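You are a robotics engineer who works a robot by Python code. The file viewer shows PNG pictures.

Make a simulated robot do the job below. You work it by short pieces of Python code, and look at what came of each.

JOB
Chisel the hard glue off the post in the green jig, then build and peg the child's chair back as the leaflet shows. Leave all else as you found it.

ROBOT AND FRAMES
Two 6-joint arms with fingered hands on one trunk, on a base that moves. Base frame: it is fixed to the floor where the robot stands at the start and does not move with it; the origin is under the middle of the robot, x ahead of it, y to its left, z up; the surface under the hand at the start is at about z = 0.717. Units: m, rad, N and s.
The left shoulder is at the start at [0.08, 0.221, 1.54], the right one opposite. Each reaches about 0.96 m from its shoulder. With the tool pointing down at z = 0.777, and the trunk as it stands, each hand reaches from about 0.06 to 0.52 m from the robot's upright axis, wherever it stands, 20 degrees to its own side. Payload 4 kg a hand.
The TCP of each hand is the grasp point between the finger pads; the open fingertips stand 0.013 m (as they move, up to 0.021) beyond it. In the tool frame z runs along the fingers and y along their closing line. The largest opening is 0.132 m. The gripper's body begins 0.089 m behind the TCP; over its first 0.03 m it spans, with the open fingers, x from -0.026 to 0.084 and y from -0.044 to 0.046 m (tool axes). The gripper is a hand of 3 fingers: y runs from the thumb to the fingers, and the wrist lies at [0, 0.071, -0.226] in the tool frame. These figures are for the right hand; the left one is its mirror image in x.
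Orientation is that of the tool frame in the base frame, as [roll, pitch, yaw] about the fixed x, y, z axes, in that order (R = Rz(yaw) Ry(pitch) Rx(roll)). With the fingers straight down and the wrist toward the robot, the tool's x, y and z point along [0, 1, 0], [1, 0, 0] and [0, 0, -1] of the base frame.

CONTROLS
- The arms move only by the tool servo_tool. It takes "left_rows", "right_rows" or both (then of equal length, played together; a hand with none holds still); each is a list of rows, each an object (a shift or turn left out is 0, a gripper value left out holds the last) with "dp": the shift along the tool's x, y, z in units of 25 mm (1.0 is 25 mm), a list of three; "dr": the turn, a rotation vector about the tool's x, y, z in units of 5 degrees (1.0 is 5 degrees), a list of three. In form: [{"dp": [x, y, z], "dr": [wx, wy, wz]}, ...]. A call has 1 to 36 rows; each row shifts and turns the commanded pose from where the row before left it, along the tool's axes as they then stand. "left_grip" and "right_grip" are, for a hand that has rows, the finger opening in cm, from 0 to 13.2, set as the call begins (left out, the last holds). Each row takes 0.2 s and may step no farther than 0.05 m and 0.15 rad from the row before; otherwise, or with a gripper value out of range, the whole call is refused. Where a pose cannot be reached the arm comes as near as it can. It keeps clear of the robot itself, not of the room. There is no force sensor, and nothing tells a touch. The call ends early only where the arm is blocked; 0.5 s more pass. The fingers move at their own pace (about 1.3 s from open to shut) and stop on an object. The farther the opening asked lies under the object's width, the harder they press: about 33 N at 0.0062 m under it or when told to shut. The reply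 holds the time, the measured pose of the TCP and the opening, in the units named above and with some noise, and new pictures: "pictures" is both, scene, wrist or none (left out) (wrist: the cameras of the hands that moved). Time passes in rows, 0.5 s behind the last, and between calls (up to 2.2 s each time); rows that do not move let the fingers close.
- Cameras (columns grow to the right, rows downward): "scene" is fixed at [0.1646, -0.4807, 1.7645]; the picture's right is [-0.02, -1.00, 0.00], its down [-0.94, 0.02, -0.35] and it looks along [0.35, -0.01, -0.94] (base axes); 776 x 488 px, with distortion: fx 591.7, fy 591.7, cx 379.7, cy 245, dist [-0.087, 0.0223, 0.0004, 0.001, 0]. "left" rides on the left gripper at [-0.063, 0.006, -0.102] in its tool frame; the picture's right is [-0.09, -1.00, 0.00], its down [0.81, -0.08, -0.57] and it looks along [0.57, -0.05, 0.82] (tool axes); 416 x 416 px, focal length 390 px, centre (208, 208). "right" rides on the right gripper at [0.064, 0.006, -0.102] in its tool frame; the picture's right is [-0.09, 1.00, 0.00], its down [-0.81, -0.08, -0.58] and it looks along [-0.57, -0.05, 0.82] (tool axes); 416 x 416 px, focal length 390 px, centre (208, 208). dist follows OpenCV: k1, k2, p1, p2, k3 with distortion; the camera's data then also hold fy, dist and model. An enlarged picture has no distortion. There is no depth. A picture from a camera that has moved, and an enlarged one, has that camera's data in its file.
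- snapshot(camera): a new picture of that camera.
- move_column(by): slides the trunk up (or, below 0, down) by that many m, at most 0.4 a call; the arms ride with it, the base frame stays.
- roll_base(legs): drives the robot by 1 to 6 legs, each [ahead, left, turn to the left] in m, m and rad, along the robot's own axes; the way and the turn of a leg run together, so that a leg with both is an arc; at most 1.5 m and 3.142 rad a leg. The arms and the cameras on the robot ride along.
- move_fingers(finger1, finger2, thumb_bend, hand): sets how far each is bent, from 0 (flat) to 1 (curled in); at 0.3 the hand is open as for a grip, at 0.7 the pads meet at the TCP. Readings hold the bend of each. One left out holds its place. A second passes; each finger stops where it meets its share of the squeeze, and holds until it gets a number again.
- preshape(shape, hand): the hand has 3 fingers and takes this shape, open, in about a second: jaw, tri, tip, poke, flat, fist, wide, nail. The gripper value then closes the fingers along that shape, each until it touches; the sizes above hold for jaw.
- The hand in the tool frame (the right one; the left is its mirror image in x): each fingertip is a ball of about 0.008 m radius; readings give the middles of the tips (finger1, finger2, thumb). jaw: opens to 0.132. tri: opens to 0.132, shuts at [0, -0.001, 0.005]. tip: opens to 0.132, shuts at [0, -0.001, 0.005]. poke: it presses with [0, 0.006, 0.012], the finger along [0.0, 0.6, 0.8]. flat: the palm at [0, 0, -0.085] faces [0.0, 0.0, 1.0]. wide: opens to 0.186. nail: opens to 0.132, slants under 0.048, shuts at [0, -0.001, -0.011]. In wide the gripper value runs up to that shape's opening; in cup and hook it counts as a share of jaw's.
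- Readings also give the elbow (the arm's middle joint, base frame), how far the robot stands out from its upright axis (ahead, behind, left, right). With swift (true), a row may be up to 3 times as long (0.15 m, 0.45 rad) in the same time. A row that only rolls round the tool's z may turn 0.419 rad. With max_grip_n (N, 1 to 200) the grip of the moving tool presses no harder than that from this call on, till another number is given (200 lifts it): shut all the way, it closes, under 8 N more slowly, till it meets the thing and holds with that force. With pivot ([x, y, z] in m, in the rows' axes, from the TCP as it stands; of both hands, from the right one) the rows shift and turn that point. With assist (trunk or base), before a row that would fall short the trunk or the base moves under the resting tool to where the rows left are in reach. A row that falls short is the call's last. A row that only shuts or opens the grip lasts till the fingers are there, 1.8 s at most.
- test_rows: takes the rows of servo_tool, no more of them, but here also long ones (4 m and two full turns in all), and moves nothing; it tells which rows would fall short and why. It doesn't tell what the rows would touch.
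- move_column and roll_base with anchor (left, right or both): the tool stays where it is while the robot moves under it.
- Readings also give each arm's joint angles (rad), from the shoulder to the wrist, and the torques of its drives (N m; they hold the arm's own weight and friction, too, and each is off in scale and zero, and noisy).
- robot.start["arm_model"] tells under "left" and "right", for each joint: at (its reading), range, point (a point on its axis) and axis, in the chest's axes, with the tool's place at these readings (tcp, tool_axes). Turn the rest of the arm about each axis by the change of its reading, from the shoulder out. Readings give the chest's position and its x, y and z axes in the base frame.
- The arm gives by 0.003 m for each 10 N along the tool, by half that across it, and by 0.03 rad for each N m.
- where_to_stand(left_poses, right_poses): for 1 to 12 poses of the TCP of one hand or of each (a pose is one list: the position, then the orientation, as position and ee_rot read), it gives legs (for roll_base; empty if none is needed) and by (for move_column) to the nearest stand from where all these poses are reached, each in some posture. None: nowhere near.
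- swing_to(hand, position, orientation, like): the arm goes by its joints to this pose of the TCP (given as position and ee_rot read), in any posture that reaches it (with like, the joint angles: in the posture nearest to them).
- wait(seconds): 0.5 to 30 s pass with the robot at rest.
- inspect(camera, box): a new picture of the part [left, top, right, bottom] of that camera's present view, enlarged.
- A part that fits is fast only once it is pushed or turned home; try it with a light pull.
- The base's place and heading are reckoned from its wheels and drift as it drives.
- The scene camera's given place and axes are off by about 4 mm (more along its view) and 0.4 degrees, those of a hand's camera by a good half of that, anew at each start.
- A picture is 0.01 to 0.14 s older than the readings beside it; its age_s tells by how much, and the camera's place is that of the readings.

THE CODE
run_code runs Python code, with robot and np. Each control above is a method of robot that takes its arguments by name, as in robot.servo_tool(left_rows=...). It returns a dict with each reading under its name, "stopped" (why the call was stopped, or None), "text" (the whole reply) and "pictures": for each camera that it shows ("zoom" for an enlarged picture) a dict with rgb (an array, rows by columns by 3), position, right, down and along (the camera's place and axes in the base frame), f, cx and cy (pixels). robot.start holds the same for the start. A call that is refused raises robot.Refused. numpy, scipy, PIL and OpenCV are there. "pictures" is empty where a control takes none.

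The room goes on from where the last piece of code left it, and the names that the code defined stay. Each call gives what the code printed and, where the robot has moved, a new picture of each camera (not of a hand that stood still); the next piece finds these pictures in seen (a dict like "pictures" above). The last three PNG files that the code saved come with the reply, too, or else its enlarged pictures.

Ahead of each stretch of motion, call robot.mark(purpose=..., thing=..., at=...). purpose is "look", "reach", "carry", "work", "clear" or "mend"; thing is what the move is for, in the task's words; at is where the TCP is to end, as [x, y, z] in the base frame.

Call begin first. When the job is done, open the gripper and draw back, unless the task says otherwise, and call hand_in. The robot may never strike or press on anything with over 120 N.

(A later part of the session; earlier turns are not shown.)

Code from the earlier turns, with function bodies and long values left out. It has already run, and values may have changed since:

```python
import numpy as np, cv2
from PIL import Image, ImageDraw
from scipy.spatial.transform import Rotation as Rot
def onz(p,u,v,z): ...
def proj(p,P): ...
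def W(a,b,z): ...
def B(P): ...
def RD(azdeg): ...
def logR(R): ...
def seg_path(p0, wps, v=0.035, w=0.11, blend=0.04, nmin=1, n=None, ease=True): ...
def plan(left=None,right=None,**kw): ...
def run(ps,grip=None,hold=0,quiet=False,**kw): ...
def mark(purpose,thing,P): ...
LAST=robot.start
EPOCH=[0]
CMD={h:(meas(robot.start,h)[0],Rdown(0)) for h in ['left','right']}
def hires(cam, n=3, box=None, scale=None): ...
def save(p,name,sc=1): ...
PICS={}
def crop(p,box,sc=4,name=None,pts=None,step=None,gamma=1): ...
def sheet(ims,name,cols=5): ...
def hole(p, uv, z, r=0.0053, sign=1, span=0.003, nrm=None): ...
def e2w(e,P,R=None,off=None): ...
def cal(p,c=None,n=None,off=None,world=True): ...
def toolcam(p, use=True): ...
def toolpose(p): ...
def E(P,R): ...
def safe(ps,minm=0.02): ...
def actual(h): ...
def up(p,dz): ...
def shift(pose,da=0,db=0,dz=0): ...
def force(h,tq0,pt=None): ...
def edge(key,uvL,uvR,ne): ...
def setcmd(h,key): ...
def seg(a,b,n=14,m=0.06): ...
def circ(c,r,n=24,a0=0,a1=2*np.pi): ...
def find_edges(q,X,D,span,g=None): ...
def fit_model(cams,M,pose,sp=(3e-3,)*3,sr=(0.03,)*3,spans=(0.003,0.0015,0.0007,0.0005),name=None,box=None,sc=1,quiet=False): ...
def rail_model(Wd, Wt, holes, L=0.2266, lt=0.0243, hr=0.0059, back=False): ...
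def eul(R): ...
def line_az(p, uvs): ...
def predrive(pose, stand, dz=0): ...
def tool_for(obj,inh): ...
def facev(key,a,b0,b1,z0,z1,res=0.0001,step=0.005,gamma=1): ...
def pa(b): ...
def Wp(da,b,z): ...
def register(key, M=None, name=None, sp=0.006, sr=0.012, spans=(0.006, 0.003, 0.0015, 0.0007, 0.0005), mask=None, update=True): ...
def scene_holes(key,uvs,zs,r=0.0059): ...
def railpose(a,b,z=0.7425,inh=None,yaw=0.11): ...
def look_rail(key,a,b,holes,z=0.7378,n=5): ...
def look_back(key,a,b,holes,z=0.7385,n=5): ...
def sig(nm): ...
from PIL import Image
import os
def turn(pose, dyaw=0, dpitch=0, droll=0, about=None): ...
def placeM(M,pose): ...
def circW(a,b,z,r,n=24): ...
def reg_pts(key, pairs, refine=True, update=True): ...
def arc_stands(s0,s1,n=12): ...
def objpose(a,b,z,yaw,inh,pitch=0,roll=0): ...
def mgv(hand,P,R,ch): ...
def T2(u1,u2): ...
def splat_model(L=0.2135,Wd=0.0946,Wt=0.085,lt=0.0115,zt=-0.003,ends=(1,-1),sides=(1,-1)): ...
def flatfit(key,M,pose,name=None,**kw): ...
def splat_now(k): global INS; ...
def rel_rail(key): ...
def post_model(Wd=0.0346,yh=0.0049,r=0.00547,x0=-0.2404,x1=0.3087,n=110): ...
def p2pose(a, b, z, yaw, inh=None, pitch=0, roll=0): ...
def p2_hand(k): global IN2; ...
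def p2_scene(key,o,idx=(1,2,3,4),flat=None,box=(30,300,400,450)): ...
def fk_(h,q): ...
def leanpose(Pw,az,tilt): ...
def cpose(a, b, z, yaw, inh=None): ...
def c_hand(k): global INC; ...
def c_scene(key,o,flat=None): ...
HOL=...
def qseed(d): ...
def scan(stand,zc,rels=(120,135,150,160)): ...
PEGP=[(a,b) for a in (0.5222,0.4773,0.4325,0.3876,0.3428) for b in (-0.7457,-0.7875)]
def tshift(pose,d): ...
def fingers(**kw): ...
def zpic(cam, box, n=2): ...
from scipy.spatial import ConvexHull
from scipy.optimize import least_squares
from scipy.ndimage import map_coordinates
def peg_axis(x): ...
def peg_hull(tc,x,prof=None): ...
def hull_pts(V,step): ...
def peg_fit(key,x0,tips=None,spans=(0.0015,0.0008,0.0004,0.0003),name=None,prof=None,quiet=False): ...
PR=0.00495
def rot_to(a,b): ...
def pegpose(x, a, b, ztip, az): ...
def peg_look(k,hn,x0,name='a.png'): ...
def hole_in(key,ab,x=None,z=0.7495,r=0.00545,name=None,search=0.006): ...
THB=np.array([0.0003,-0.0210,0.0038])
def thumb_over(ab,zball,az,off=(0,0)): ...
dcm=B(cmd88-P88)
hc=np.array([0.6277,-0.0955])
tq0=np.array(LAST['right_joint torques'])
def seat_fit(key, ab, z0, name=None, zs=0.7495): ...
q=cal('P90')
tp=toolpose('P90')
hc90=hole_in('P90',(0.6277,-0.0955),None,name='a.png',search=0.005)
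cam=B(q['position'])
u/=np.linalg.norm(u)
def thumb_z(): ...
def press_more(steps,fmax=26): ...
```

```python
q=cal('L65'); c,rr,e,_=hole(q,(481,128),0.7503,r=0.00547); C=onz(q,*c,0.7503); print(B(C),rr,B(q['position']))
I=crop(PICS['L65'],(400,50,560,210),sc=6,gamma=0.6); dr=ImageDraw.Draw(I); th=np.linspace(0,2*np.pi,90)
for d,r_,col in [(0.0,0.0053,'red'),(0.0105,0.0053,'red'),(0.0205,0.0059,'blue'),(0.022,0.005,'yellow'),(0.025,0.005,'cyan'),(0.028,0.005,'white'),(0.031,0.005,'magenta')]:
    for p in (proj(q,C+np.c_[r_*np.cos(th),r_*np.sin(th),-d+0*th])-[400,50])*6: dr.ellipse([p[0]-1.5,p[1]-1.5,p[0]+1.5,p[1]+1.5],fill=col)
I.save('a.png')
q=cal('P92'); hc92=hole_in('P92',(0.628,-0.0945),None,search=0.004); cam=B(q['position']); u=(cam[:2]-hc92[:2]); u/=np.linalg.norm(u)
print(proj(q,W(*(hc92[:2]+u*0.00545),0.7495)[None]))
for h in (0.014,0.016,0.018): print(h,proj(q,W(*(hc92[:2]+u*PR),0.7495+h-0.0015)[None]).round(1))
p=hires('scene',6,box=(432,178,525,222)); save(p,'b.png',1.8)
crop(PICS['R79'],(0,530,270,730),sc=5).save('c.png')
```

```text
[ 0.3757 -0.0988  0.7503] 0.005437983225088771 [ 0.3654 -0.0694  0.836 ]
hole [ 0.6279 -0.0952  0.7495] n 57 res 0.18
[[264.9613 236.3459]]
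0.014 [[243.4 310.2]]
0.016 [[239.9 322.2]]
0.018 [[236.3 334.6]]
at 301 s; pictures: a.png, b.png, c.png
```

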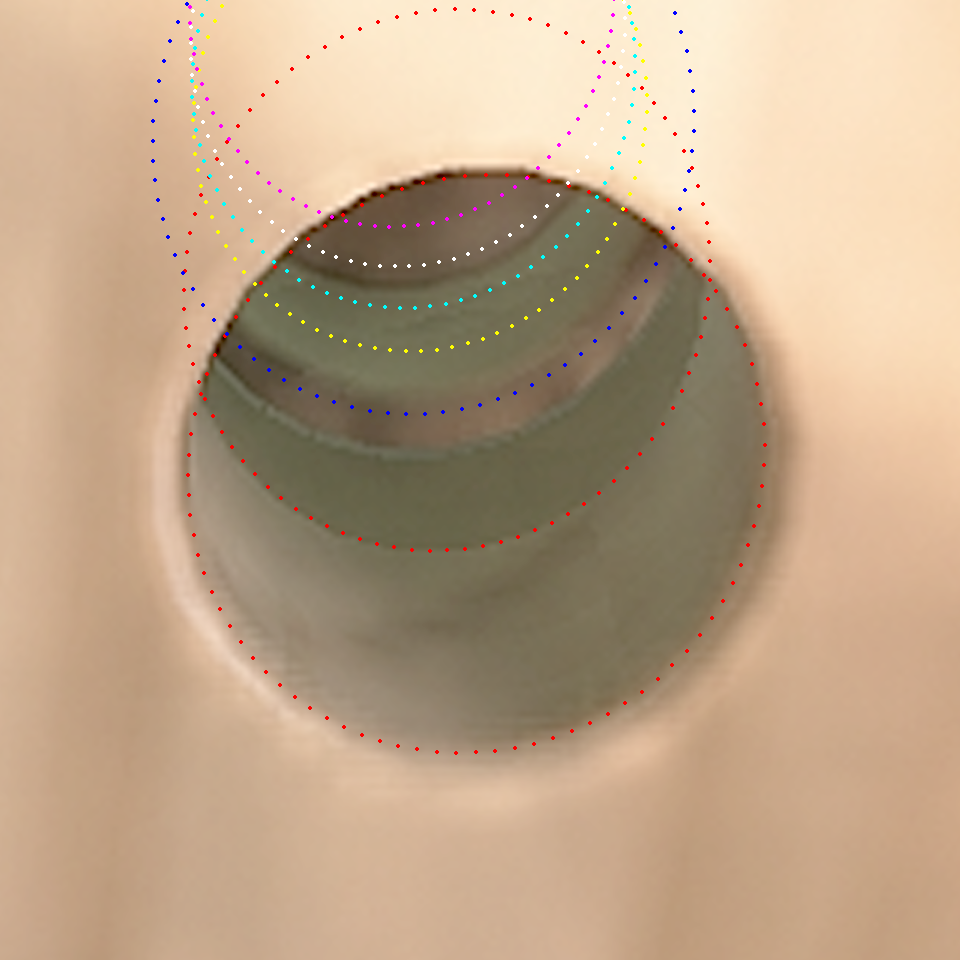

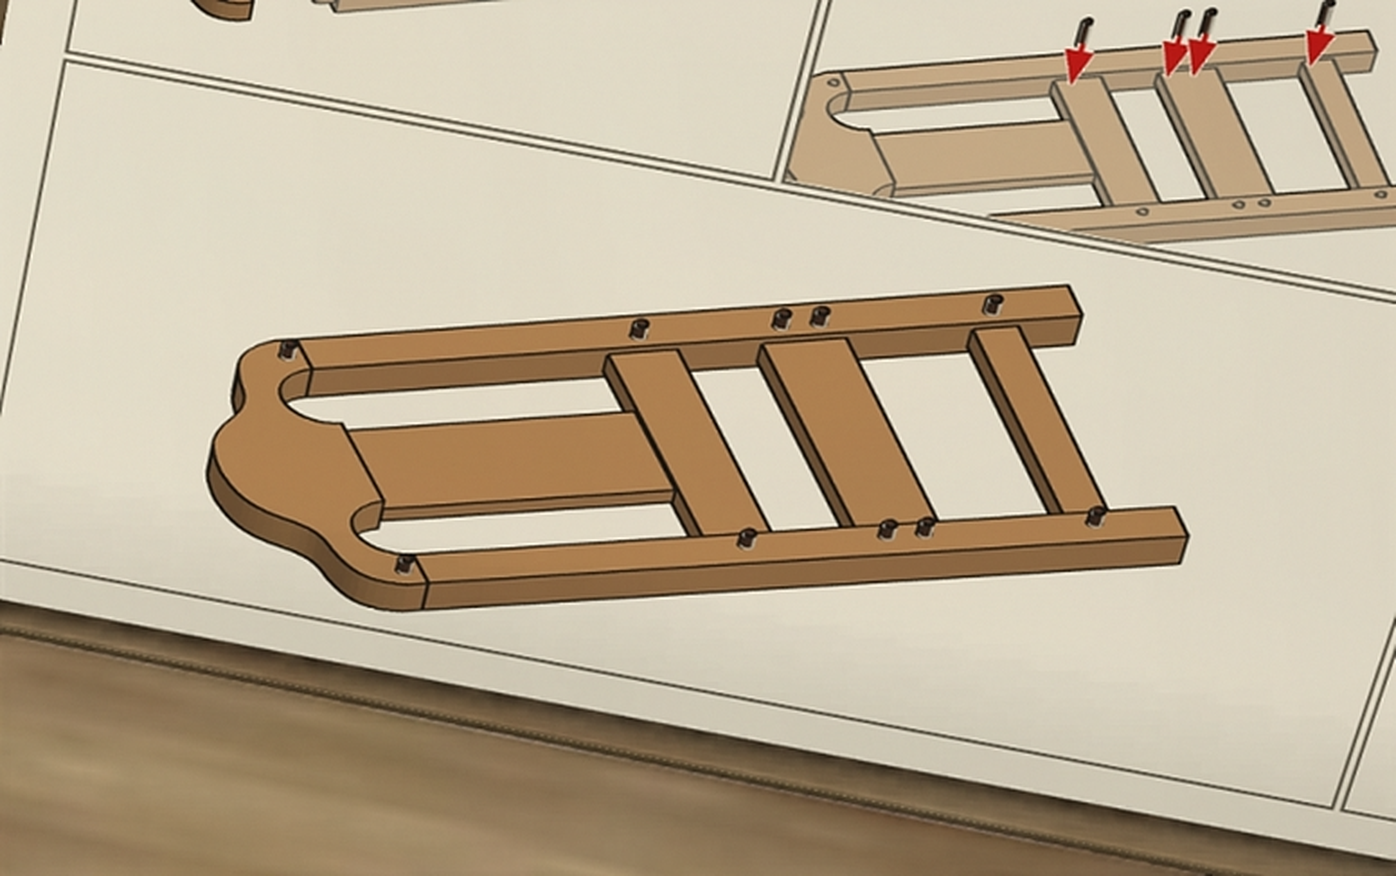

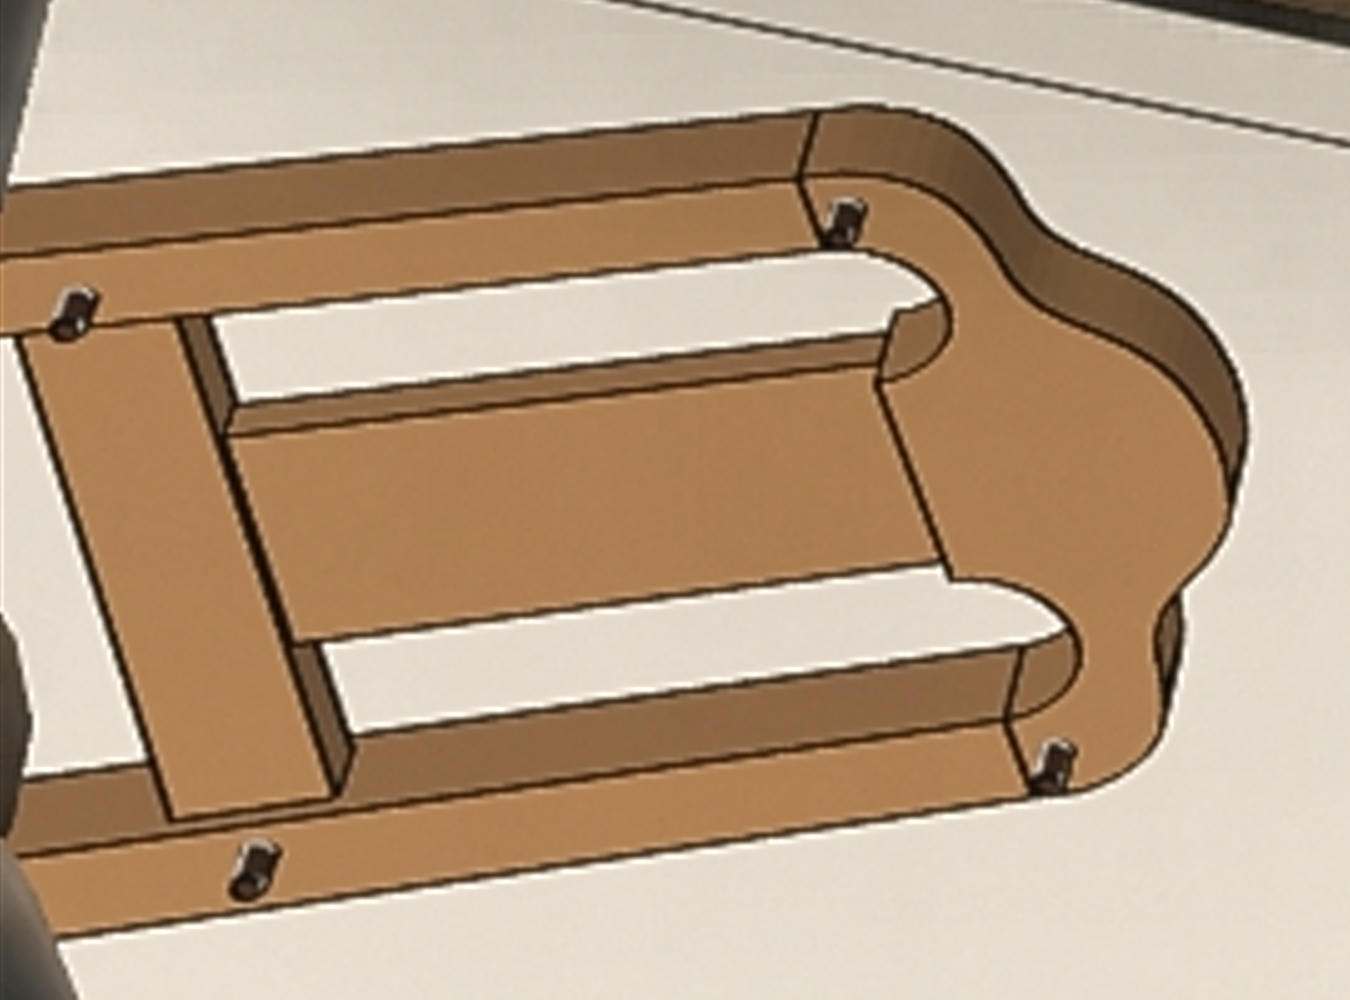

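```python
def ring_gap(key):
    # image distance between the hole's near rim and the peg's chamfer ring, along the peg
    im=PICS[key]['rgb'].astype(float).mean(2); return im
press_more((0.004,0.004),fmax=44)
PICS['P93']=hires('right',4,box=(100,90,290,245))
sheet([crop(PICS[k],(150,180,370,400),sc=3,gamma=0.6) for k in ('P91','P92','P93')],'a.png',3)
```

```text
[-1.3 -4.6 38.5] [ 0.6307 -0.0951  0.7722] [0.0, -0.0206, 0.0043] 0.7761
[-0.9 -7.1 46.8] [ 0.6304 -0.0945  0.7723] [0.0005, -0.0206, 0.0029] 0.7737
at 302 s; pictures: scene, a.png
```

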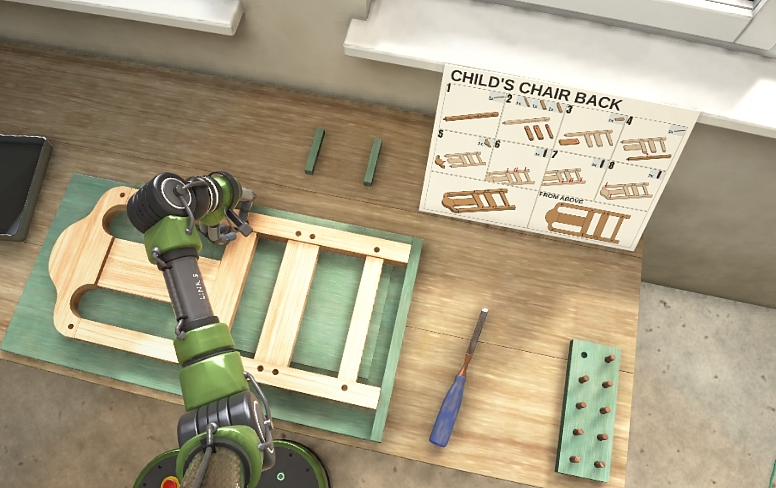

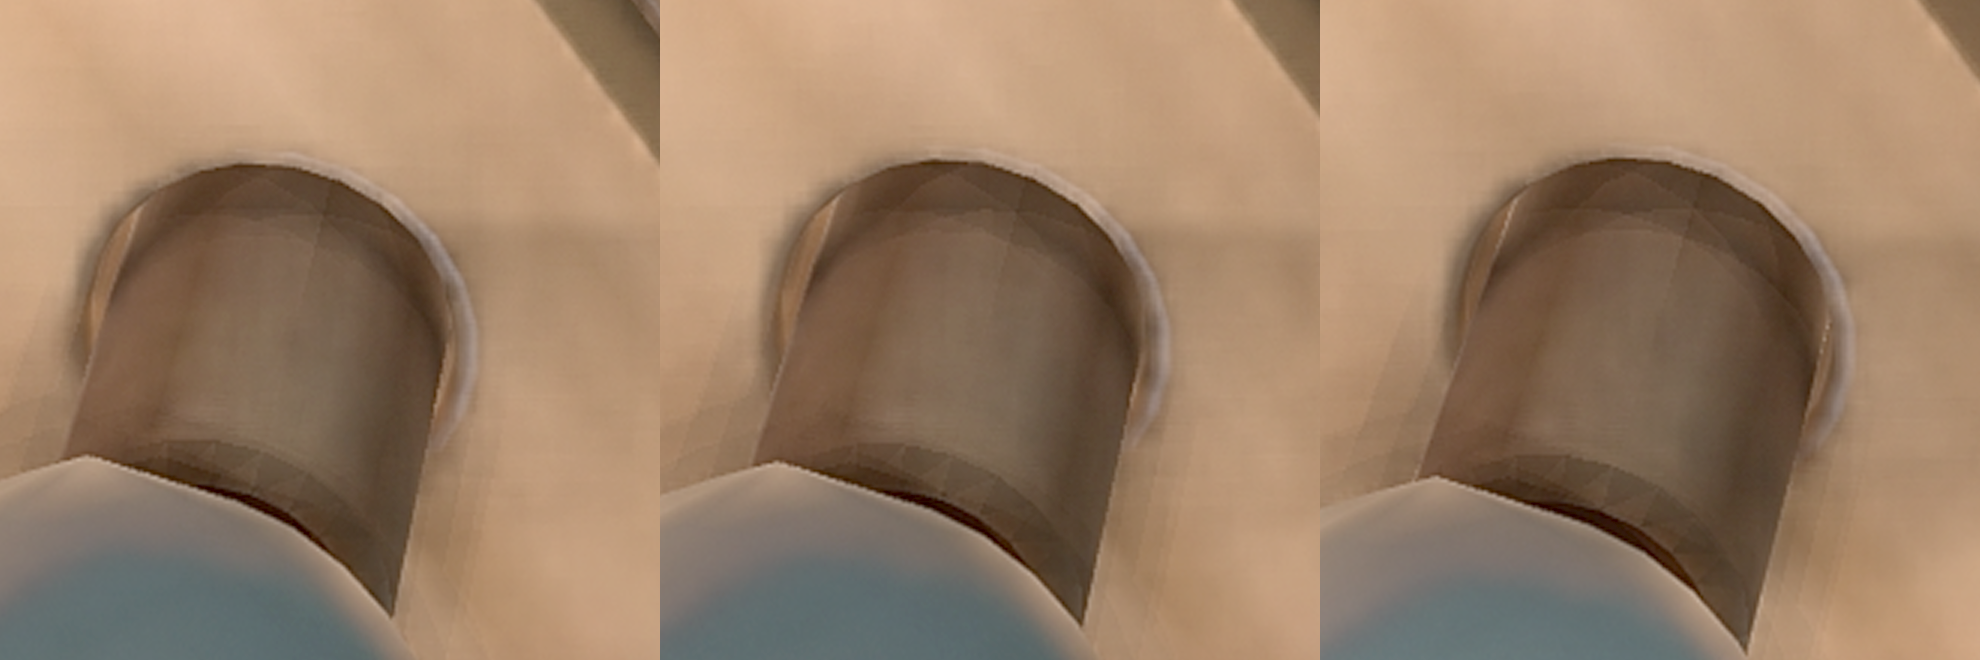

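```python
print(B(e2w(EPOCH[0],*CMD['right'])[0]))
PIN=np.array([-0.0058,0.0,0.0038])   # middle of the thumb / second finger pinch in the tool frame
def pinch_at(ab,zball,az,off=(0,0),tilt=True):
    R=RD(az)@(RPIN if tilt else np.eye(3)); return E(W(ab[0]+off[0],ab[1]+off[1],zball)-R@PIN,R)
dpin=np.array([-0.012,0.0195,0.0022]); dpin/=np.linalg.norm(dpin); hz=np.array([dpin[0],dpin[1],0]); hz/=np.linalg.norm(hz); RPIN=rot_to(dpin,hz); print(np.degrees(np.linalg.norm(logR(RPIN))))
c=CMD['right']; top=shift(c,0,0,0.034)
hv=pinch_at(hc,0.785+dcm[2],152,dcm[:2])
mark('work','peg',pinch_at(hc,0.762,152)[0])
ps=plan(right=[top,hv],v=0.012,blend=0.006); safe(ps); run(ps)
PICS['P94']=hires('right',4,box=(130,70,290,245)); save(PICS['P94'],'a.png')
PICS['S94']=hires('scene',6,box=(215,195,275,245)); save(PICS['S94'],'b.png')
```

```text
[ 0.6065 -0.0838  0.7481]
5.488389279304498
right rows 7 err 0.0000 margin (0.64, 4, 3) dq 0.08 elbow z 0.99 q [-0.16  0.3   1.43 -0.48 -1.35 -2.14]
right B [ 0.6148 -0.096   0.7899] az 151.7 err mm [ 1.4 -1.5  4.1] deg [ 0.01 -0.08 -0.23] w 0.0243 q [-0.16  0.28  1.49 -0.48 -1.38 -2.15]
t 304.3 stopped None chest z 1.3444 base [-0.0369, -0.1189, 0.088]
at 304 s; pictures: scene, right, left, a.png, b.png
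```

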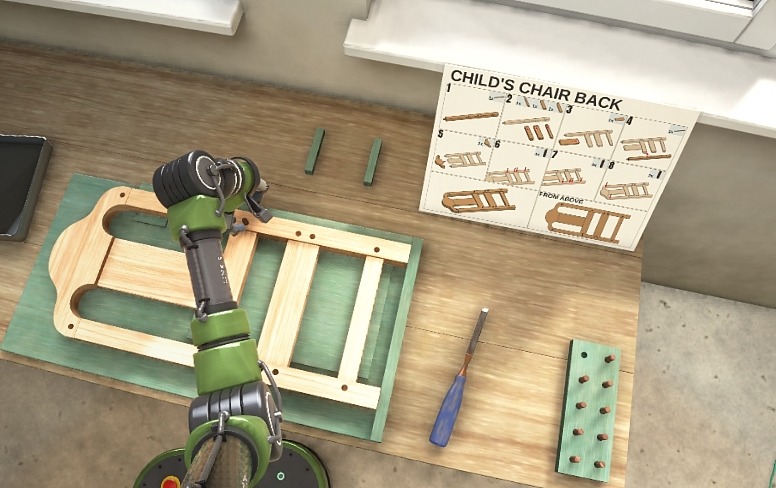

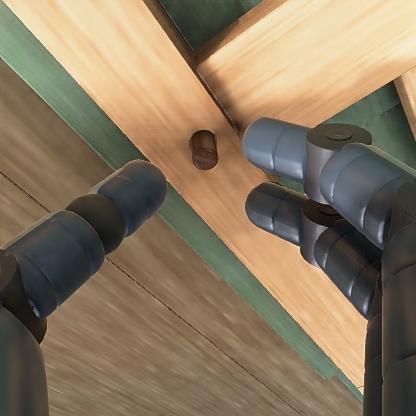

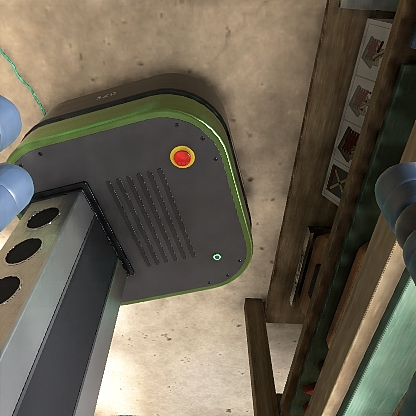

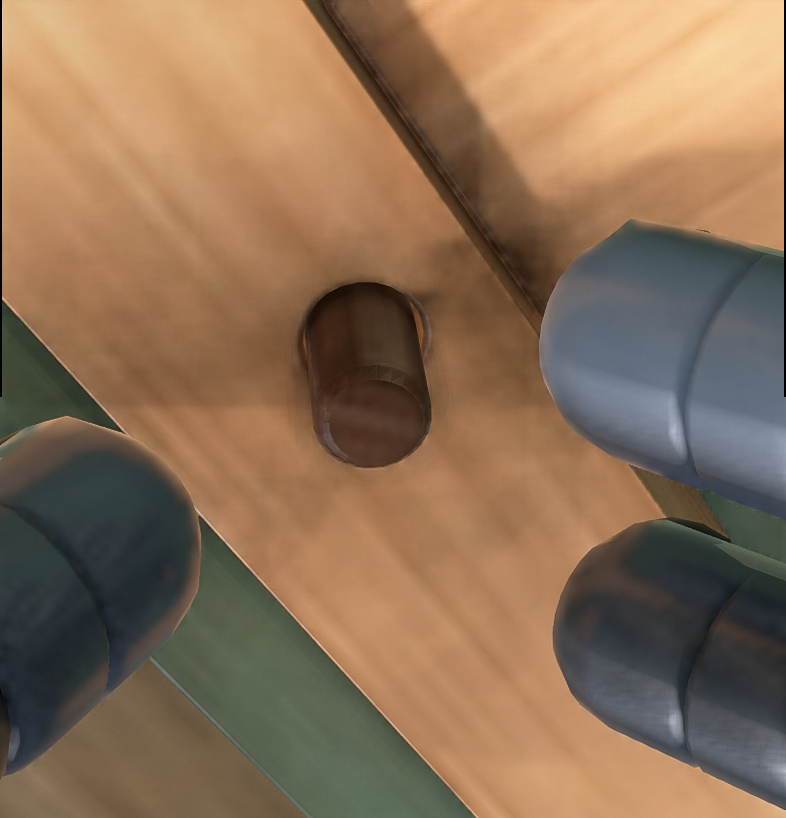

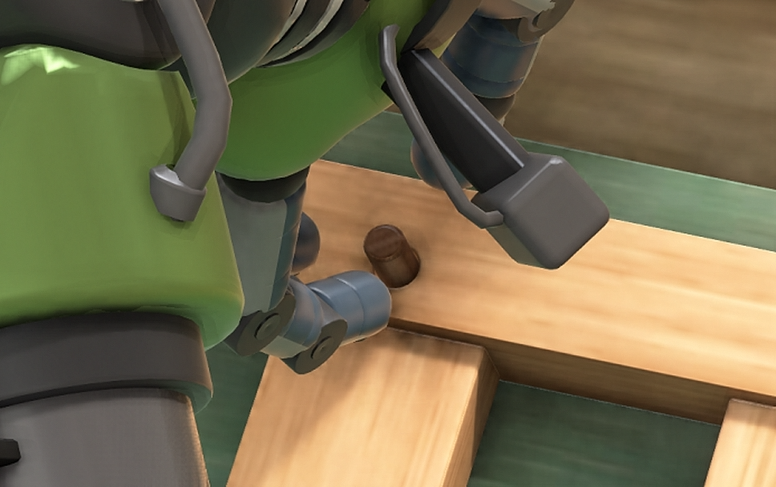

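```python
def stand_fit(key,ab,h0,zs=0.7495,name=None,free=(),quiet=False):
    # upright peg at ab standing h proud: fits h (and a sideways offset) from the outline of its upper part
    q=cal(key); g=cv2.GaussianBlur(np.sqrt(q['rgb'].astype(np.float32)+4),(0,0),0.8); C=W(*ab,zs); pxm=q['f']/((C-q['position'])@q['along'])
    v=C-q['position']; v[2]=0; v/=np.linalg.norm(v); sd=np.cross([0,0,1],v); th=np.linspace(0,2*np.pi,72,endpoint=False); D=np.c_[np.cos(th),np.sin(th),0*th]
    def hull(y):
        X=np.vstack([C+y[1]*sd+[0,0,y[0]-s]+r*D for s,r in ((0,0.00405),(0.0015,PR),(y[0],PR))]); uv=proj(q,X); h=ConvexHull(uv); return uv[h.vertices],h.equations
    ub=proj(q,C[None])[0]; y=np.array([h0,0.])
    for sp in (0.002,0.001,0.0005):
        V,_=hull(y); P,N=hull_pts(V,max(pxm*0.0003,1)); ut=proj(q,(C+[0,0,y[0]])[None])[0]; ax=(ut-ub)/np.linalg.norm(ut-ub); k=(P-ub)@ax>0.7*np.linalg.norm(ut-ub); P,N=P[k],N[k]
        s=np.arange(-sp*pxm,sp*pxm,0.25); S=P[:,None]+s[None,:,None]*N[:,None]
        G=np.stack([map_coordinates(g[...,c],[S[...,1],S[...,0]],order=1,mode='nearest') for c in range(3)],-1); dG=np.linalg.norm(np.gradient(G,axis=1),axis=-1); Q=P+s[dG.argmax(1)][:,None]*N
        def res(y): eq=hull(y)[1]; return (Q@eq[:,:2].T+eq[:,2]).max(1)/pxm/0.0001
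        r=least_squares(res,y,loss='soft_l1',x_scale=1e-3); y=r.x
    if name:
        I=Image.fromarray(q['rgb']); dr=ImageDraw.Draw(I)
        for p in hull_pts(hull(y)[0],4)[0]: dr.point(tuple(p),fill=(0,255,0))
        I.crop((ub[0]-0.016*pxm,ub[1]-0.016*pxm,ub[0]+0.016*pxm,ub[1]+0.016*pxm)).resize((500,500),Image.LANCZOS).save(name)
    if not quiet: print('proud %.1f mm, side %.1f, res %.2f'%(y[0]*1000,y[1]*1000,np.median(np.abs(r.fun))*0.1))
    return y
stand_fit('S94',HOL['1a'],0.016,name='b.png')
hc94=B(onz(cal('P94'),366,338,0.7495)); print(hc94); stand_fit('P94',hc94[:2],0.016,name='a.png')
sheet([Image.open('a.png'),Image.open('b.png')],'c.png',2); os.remove('a.png'); os.remove('b.png')
```

```text
proud 14.9 mm, side -0.1, res 0.04
[ 0.6277 -0.0946  0.7495]
proud 15.0 mm, side -0.6, res 0.03
at 304 s; pictures: c.png
```

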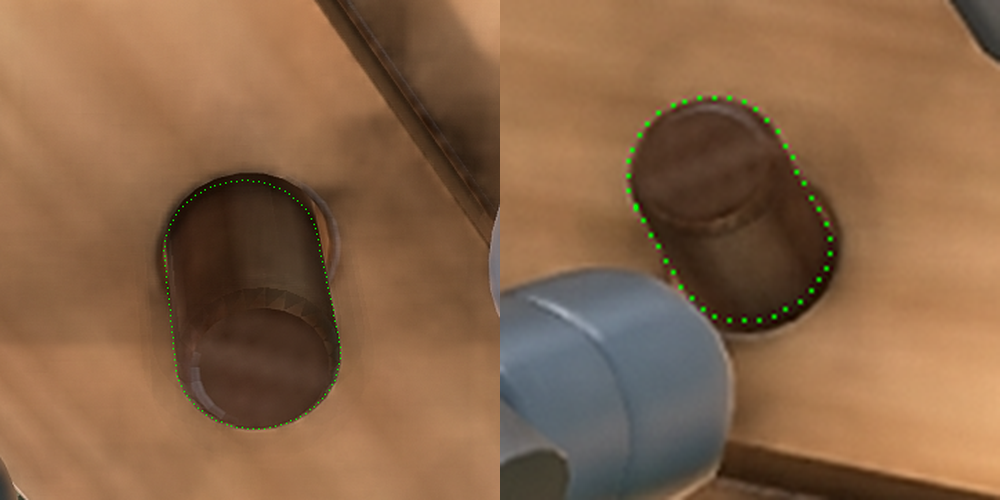

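```python
tp=toolpose('P94'); pin=B(tp[0]+tp[1]@PIN); d=np.r_[hc94[:2],0.7603]-pin; print(d)
t=shift(CMD['right'],*d)
ps=plan(right=[t],v=0.01); safe(ps); run(ps,max_grip_n=3)
fingers(finger2=0.72,thumb_bend=0.72); tq0=np.array(LAST['right_joint torques'])
PICS['P95']=hires('right',4,box=(130,70,290,245))
t=shift(CMD['right'],0,0,0.004)
run(plan(right=[t],v=0.002)); print(force('right',tq0),LAST['right_fingertips'])
PICS['P96']=hires('right',4,box=(130,70,290,245))
sheet([Image.fromarray(PICS[k]['rgb']) for k in ('P95','P96')],'a.png',2)
```

```text
[-0.0012  0.0013 -0.0279]
right rows 5 err 0.0000 margin (0.66, 4, 0) dq 0.04 elbow z 1.00 q [-0.16  0.28  1.38 -0.49 -1.28 -2.1 ]
right B [ 0.6136 -0.0942  0.764 ] az 151.6 err mm [ 1.4 -0.9  6.2] deg [-0.12 -0.33 -0.36] w 0.0247 q [-0.16  0.27  1.41 -0.5  -1.31 -2.1 ]
t 305.6 stopped None chest z 1.3435 base [-0.0368, -0.1189, 0.088]
tips [[0.0123, 0.0195, 0.0047], [-0.0123, 0.0162, 0.0044], [0.0, -0.021, 0.0047]] bend [0.63, 0.65, 0.62] stopped None t 307.0
right B [ 0.6144 -0.0943  0.7659] az 151.7 err mm [ 2.1 -1.   4.1] deg [-0.12 -0.2  -0.3 ] w 0.0277 q [-0.16  0.27  1.42 -0.5  -1.31 -2.11]
t 308.5 stopped None chest z 1.3434 base [-0.0369, -0.1189, 0.088]
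(array([-1.5,  1.3, -5.9]), array([ 0.97,  3.78,  2.26, -0.57,  0.4 , -0.08])) [[0.0123, 0.0195, 0.0047], [-0.0114, 0.0106, 0.0042], [0.0, -0.021, 0.0047]]
at 308 s; pictures: scene, right, a.png
```

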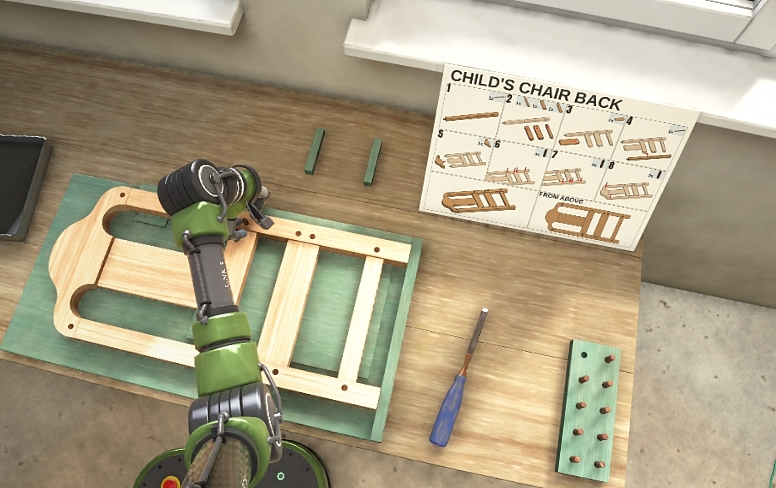

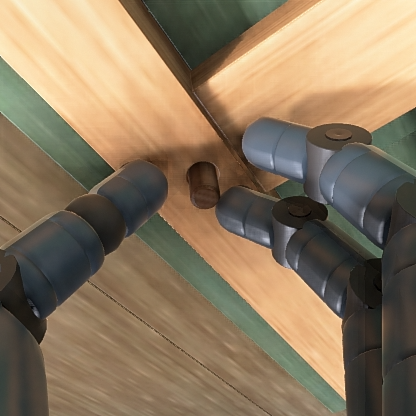

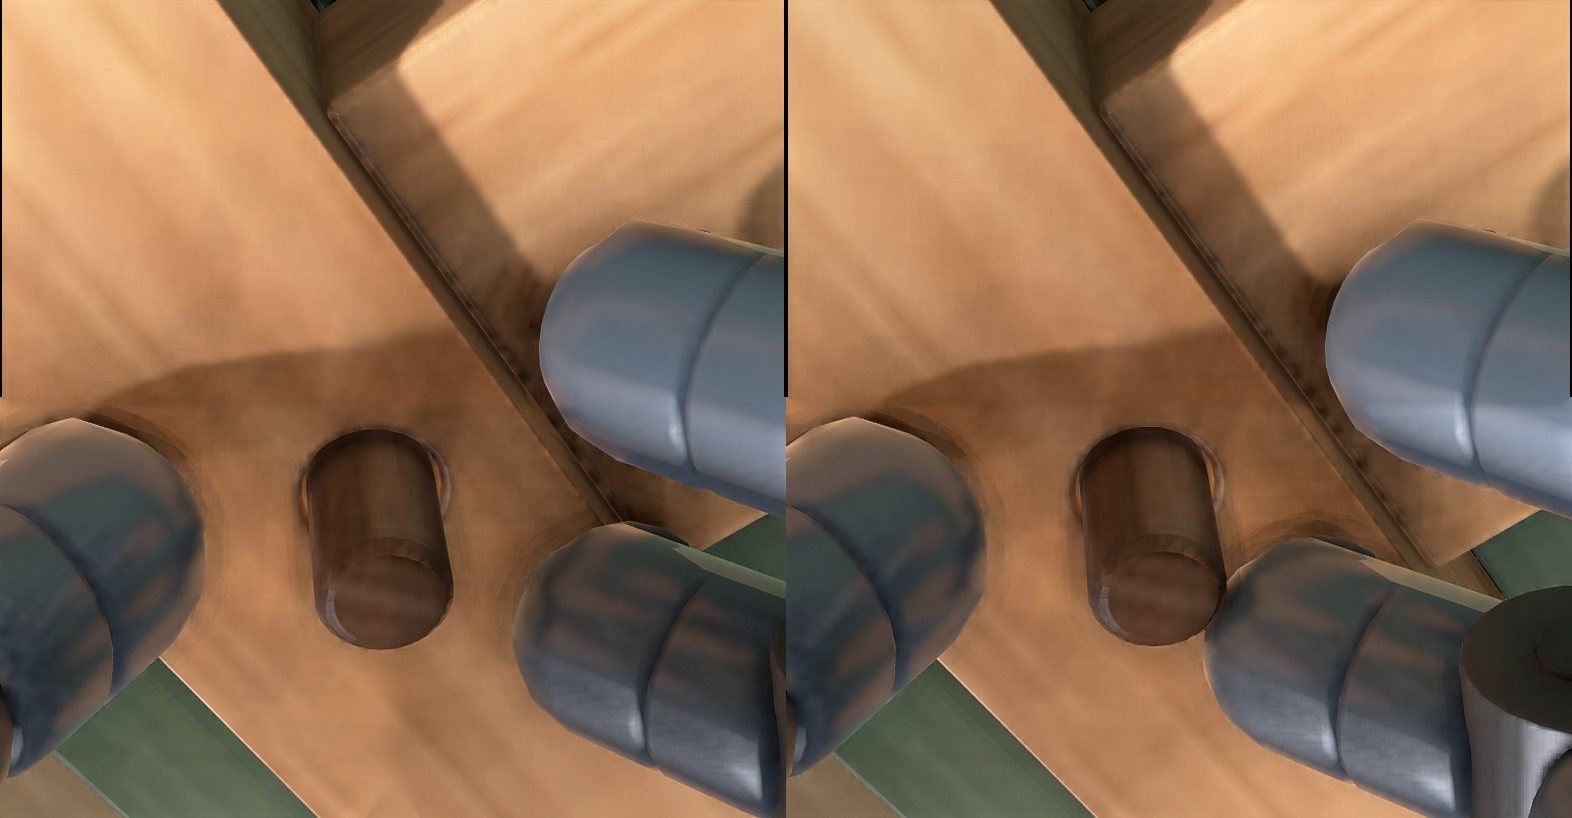

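```python
run({'right':[shift(CMD['right'],0,0,0.001)]},max_grip_n=5,quiet=True)
fingers(finger2=0.72,thumb_bend=0.72)
PICS['P95']=hires('right',4,box=(130,70,290,245)); save(PICS['P95'],'a.png')
```

```text
tips [[0.0123, 0.0195, 0.0047], [-0.0119, 0.0066, 0.0035], [0.0002, -0.0113, 0.005]] bend [0.63, 0.71, 0.69] stopped None t 310.5
at 311 s; pictures: scene, right, a.png
```

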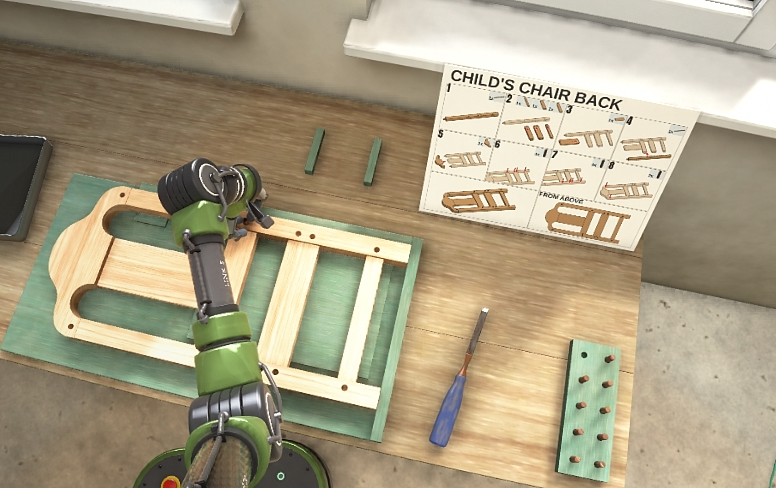

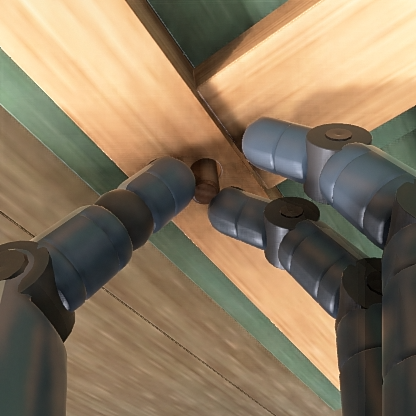

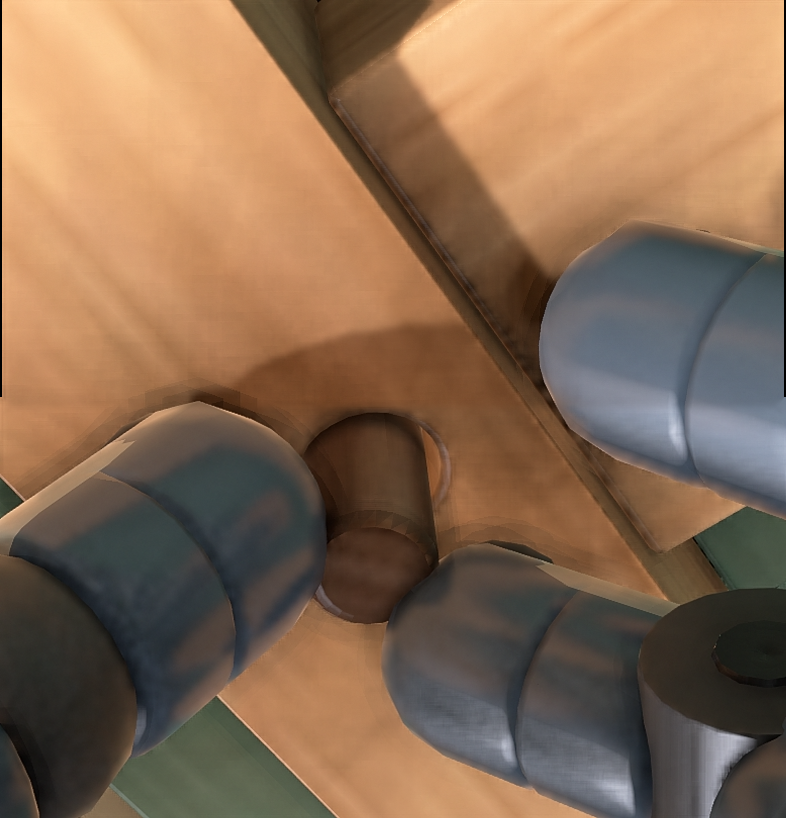

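```python
tq0=np.array(LAST['right_joint torques'])
run(plan(right=[shift(CMD['right'],0,0,0.003)],v=0.002),quiet=True); print(force('right',tq0),LAST['right_fingertips'],LAST['right_position'][2])
PICS['P96']=hires('right',4,box=(130,70,290,245))
c=CMD['right']; ps={'right':[c]+seg_path(c,[shift(c,0,0,0.022)],v=0.01)}
mark('clear','peg',ps['right'][-1][0]); run(ps,grip={'right':2.4},max_grip_n=8)
PICS['S97']=hires('scene',6,box=(215,195,275,245)); stand_fit('S97',HOL['1a'],0.015,name='b.png')
PICS['P97']=hires('right',4,box=(130,70,290,245))
sheet([Image.fromarray(PICS[k]['rgb']) for k in ('P96','P97')],'a.png',2)
```

```text
(array([ 2. , -1.4,  2.3]), array([-1.19, -1.56, -1.37,  0.5 , -0.35,  0.02])) [[0.0123, 0.0195, 0.0047], [-0.0116, 0.0058, 0.0042], [0.0001, -0.0087, 0.0042]] 0.7704
right B [ 0.6135 -0.0945  0.7915] az 151.6 err mm [ 1.2 -1.3  3.7] deg [-0.04 -0.05 -0.41] w 0.0249 q [-0.16  0.28  1.49 -0.49 -1.38 -2.14]
t 313.4 stopped None chest z 1.3435 base [-0.0369, -0.1189, 0.088]
proud 12.4 mm, side 0.6, res 0.04
at 313 s; pictures: scene, right, b.png, a.png
```

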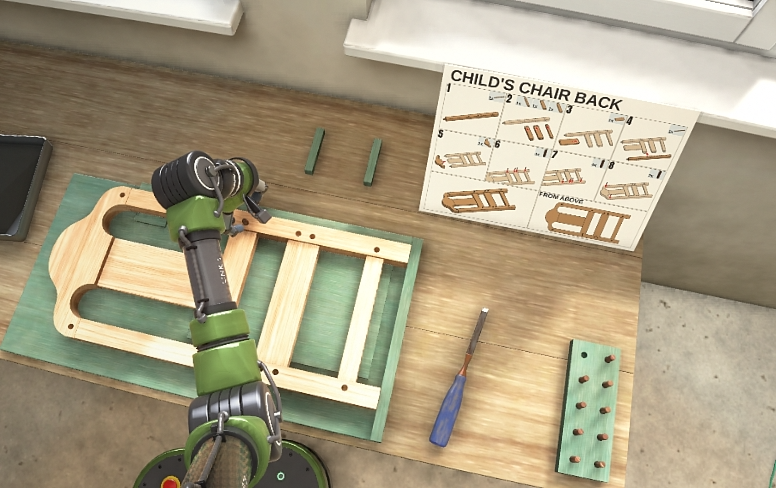

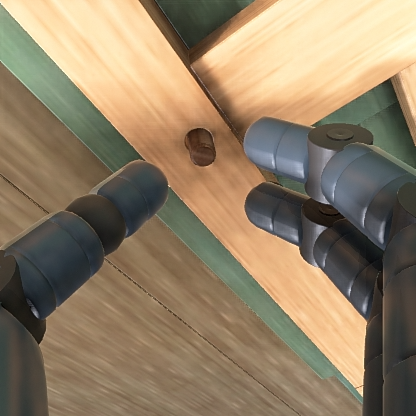

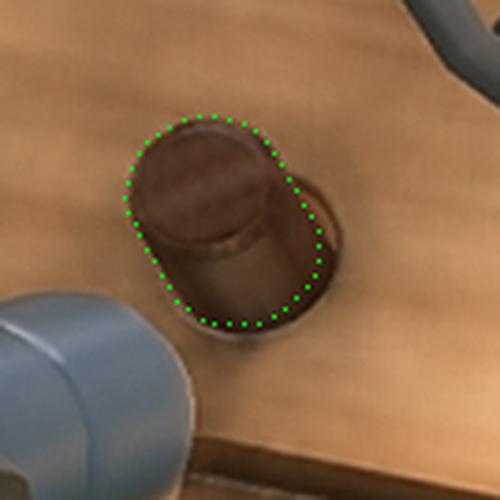

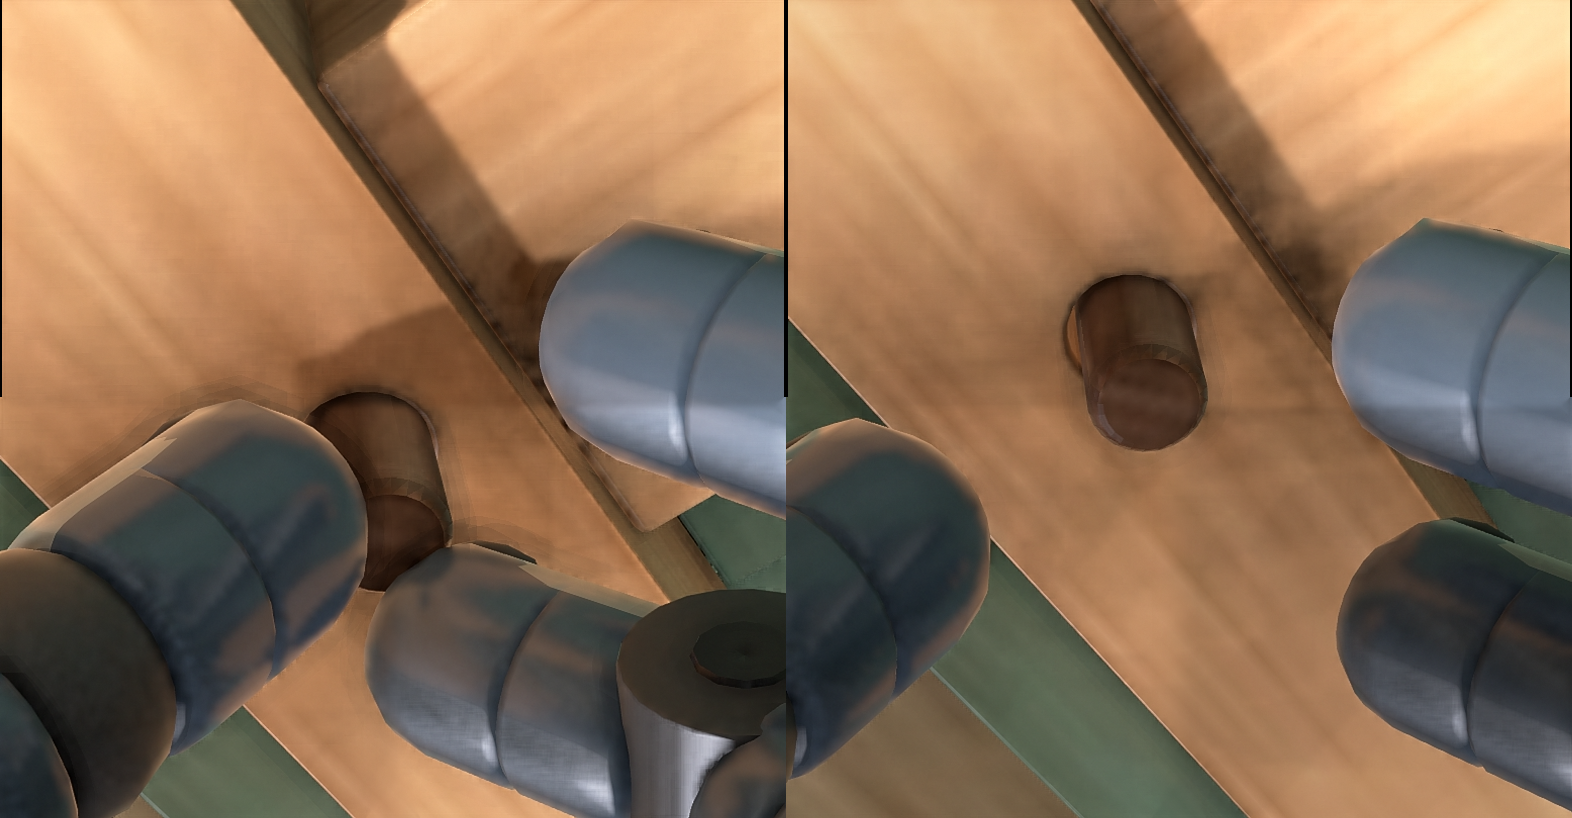

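```python
def peg_top(key,ab,ztop=0.7545,zs=0.729,search=0.007,name=None):
    q=cal(key); tc=toolcam(q); g=cv2.GaussianBlur(np.sqrt(q['rgb'].astype(np.float32)+4),(0,0),1.0); th=np.linspace(0,2*np.pi,48,endpoint=False); D=np.c_[np.cos(th),np.sin(th),0*th]; pxm=q['f']/0.14
    tips=np.array(LAST['right_fingertips']); ut=proj(tc,tips); rt=0.011*q['f']/((tips-tc['position'])@tc['along'])
    def hull(y):
        X=np.vstack([W(y[0],y[1],ztop-s)+r*D for s,r in ((0,0.00405),(0.0015,PR),(ztop-zs,PR))]); uv=proj(q,X); h=ConvexHull(uv); return uv[h.vertices],h.equations
    def pts(y):
        P,N=hull_pts(hull(y)[0],pxm*0.0005); u0,u1=proj(q,np.array([W(y[0],y[1],zs),W(y[0],y[1],ztop)])); ax=(u1-u0)/np.linalg.norm(u1-u0); k=(P-u0)@ax>0.45*np.linalg.norm(u1-u0)
        for u_,r_ in zip(ut,rt): k&=np.linalg.norm(P-u_,axis=1)>r_
        return P[k],N[k]
    sm=lambda S: np.stack([map_coordinates(g[...,c],[S[...,1],S[...,0]],order=1,mode='nearest') for c in range(3)],-1)
    bs=(-1,None)
    for da in np.arange(-search,search+1e-9,0.0007):
        for db in np.arange(-search,search+1e-9,0.0007):
            y=np.array(ab)+[da,db]; P,N=pts(y); o_,i_=sm(P+N*0.0006*pxm),sm(P-N*0.0006*pxm); sc=np.clip((o_-i_)[:,1],0,3).sum()
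            if sc>bs[0]: bs=(sc,y)
    y=bs[1]
    for sp in (0.001,0.0005):
        P,N=pts(y); s=np.arange(-sp*pxm,sp*pxm,0.3); dG=np.linalg.norm(np.gradient(sm(P[:,None]+s[None,:,None]*N[:,None]),axis=1),axis=-1); Q=P+s[dG.argmax(1)][:,None]*N
        def res(y): eq=hull(y)[1]; return (Q@eq[:,:2].T+eq[:,2]).max(1)/pxm/0.0001
        r=least_squares(res,y,loss='soft_l1',x_scale=1e-3); y=r.x
    if name:
        I=Image.fromarray(q['rgb']); dr=ImageDraw.Draw(I)
        for p in hull_pts(hull(y)[0],6)[0]: dr.ellipse([p[0]-1,p[1]-1,p[0]+1,p[1]+1],fill=(0,255,0))
        I.resize((I.width*2//3,I.height*2//3),Image.LANCZOS).save(name)
    e=np.median(np.abs(r.fun))*0.1; print('peg at',y.round(4),'res %.2f'%e,len(Q)); return y,e
OFFP=np.array([0.0,0.0,0.0]); OFFH=np.array([-0.0018,0.003,-0.0027]); KEY=[100]
def nk(): KEY[0]+=1; return 'P%d'%KEY[0]
def cmdB(): return B(e2w(EPOCH[0],*CMD['right'])[0])
def go_peg(i,az=66,first=()):
    global PG
    ab=np.array(PEGP[i]); hov=pinch_at(ab,0.7715+OFFP[2],az,OFFP[:2]); c=first[-1] if first else CMD['right']
    pc=B(e2w(EPOCH[0],*c)[0]); ph=B(e2w(EPOCH[0],*hov)[0]); n=np.linalg.norm((ph-pc)[:2])
    def lerp(s,z):
        P=c[0]+(hov[0]-c[0])*s; P=np.r_[P[:2],z]; return P,Rot.from_rotvec(logR(hov[1]@c[1].T)*s).as_matrix()@c[1]
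    wps=list(first)+[lerp(0.04/n,0.802),lerp(1-0.045/n,0.803),hov]
    mark('reach','peg',up(hov,-0.024)[0])
    ps=plan(right=wps,v=0.045,w=0.13,blend=0.04); safe(ps); run(ps,quiet=True)
    k=nk(); PICS[k]=hires('right',4,box=(130,70,290,245)); y,e=peg_top(k,ab,name='a.png'); tp=toolpose(k); d=np.r_[y,0.7545-0.0075]-B(tp[0]+tp[1]@PIN); print('to go',(d*1000).round(1),'z read',LAST['right_position'][2],'cam',tp[0][2].round(4))
    PG=dict(i=i,d=d,y=y,e=e,az=az)
go_peg(1,az=70)
```

```text
right rows 18 err 0.0000 margin (0.53, 4, 4) dq 0.15 elbow z 0.97 q [ 1.16  0.54  1.03 -0.54 -1.26 -1.95]
peg at [ 0.5231 -0.7882] res 0.04 52
to go [  0.1   1.3 -24.6] z read 0.7755 cam 0.7751
at 318 s; pictures: scene, right, a.png
```

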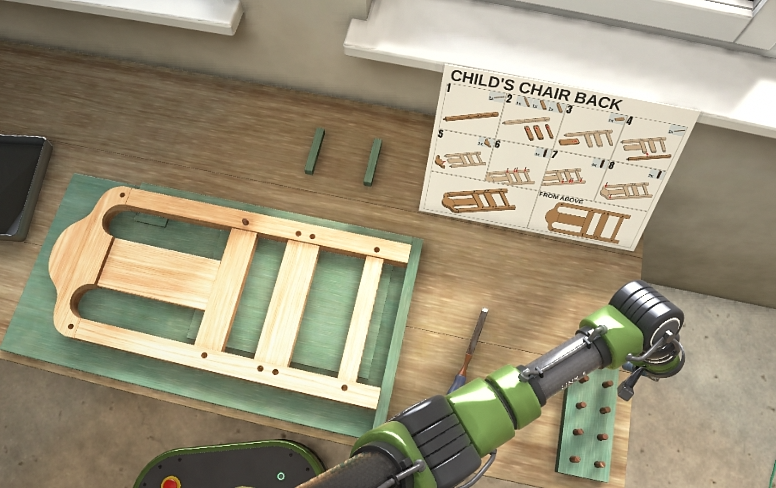

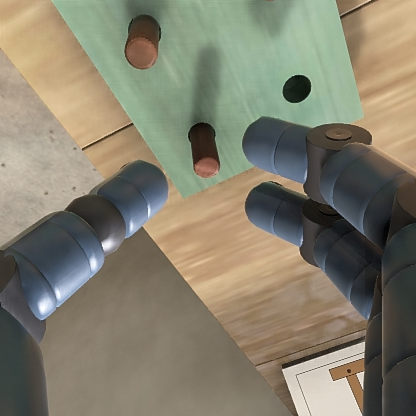

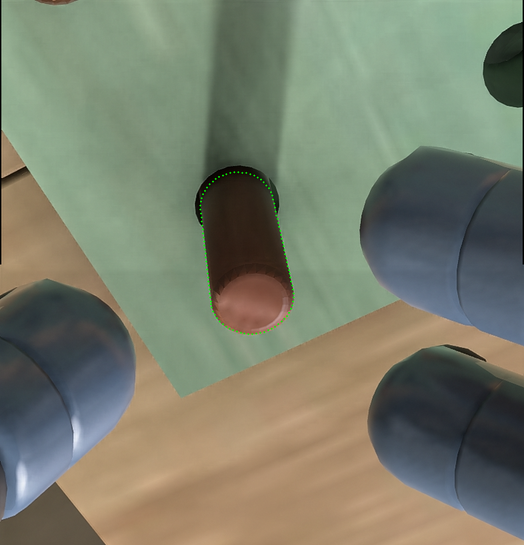

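```python
def take_peg():
    global XP
    t=shift(CMD['right'],*(PG['d']+[0,0,-0.0008]))
    ps=plan(right=[t],v=0.012); safe(ps); run(ps,quiet=True,max_grip_n=8)
    k=nk(); PICS[k]=hires('right',4,box=(130,70,290,245)); y,e=peg_top(k,PG['y'],search=0.004); tp=toolpose(k); o=tp[1].T@(W(*y,0.747)-tp[0])-PIN; print('peg - pinch (tool)',(o*1000).round(1),'z read',LAST['right_position'][2],'cam',tp[0][2].round(4))
    if np.abs(o[:2]).max()>0.0027 or e>0.15: save(PICS[k],'a.png'); raise RuntimeError('not centred')
    fingers(finger2=0.72,thumb_bend=0.72)
    d=tp[1].T@np.array([0,0,-1.]); T=tp[1].T@(W(*y,0.7545)-tp[0]); XP=np.r_[T,d[:2]/d[2]]
    k=nk(); PICS[k]=hires('right',4,box=(130,70,290,245)); save(PICS[k],'a.png',0.67); print('nominal',(XP[:3]*1000).round(1),np.degrees(np.arctan(XP[3:])).round(1))
take_peg()
```

```text
right rows 4 err 0.0000 margin (0.71, 0, 0) dq 0.03 elbow z 1.04 q [ 1.16  0.55  0.94 -0.56 -1.2  -1.9 ]
peg at [ 0.5234 -0.7892] res 0.04 62
peg - pinch (tool) [-0.5 -1.2  0.7] z read 0.7499 cam 0.7513
tips [[0.0123, 0.0195, 0.0047], [-0.0115, 0.0111, 0.0046], [-0.0002, -0.008, 0.0043]] bend [0.63, 0.68, 0.7] stopped None t 320.7
nominal [-6.6 -0.6 -2.9] [ 2.8 -4.8]
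at 321 s; pictures: scene, right, a.png
```

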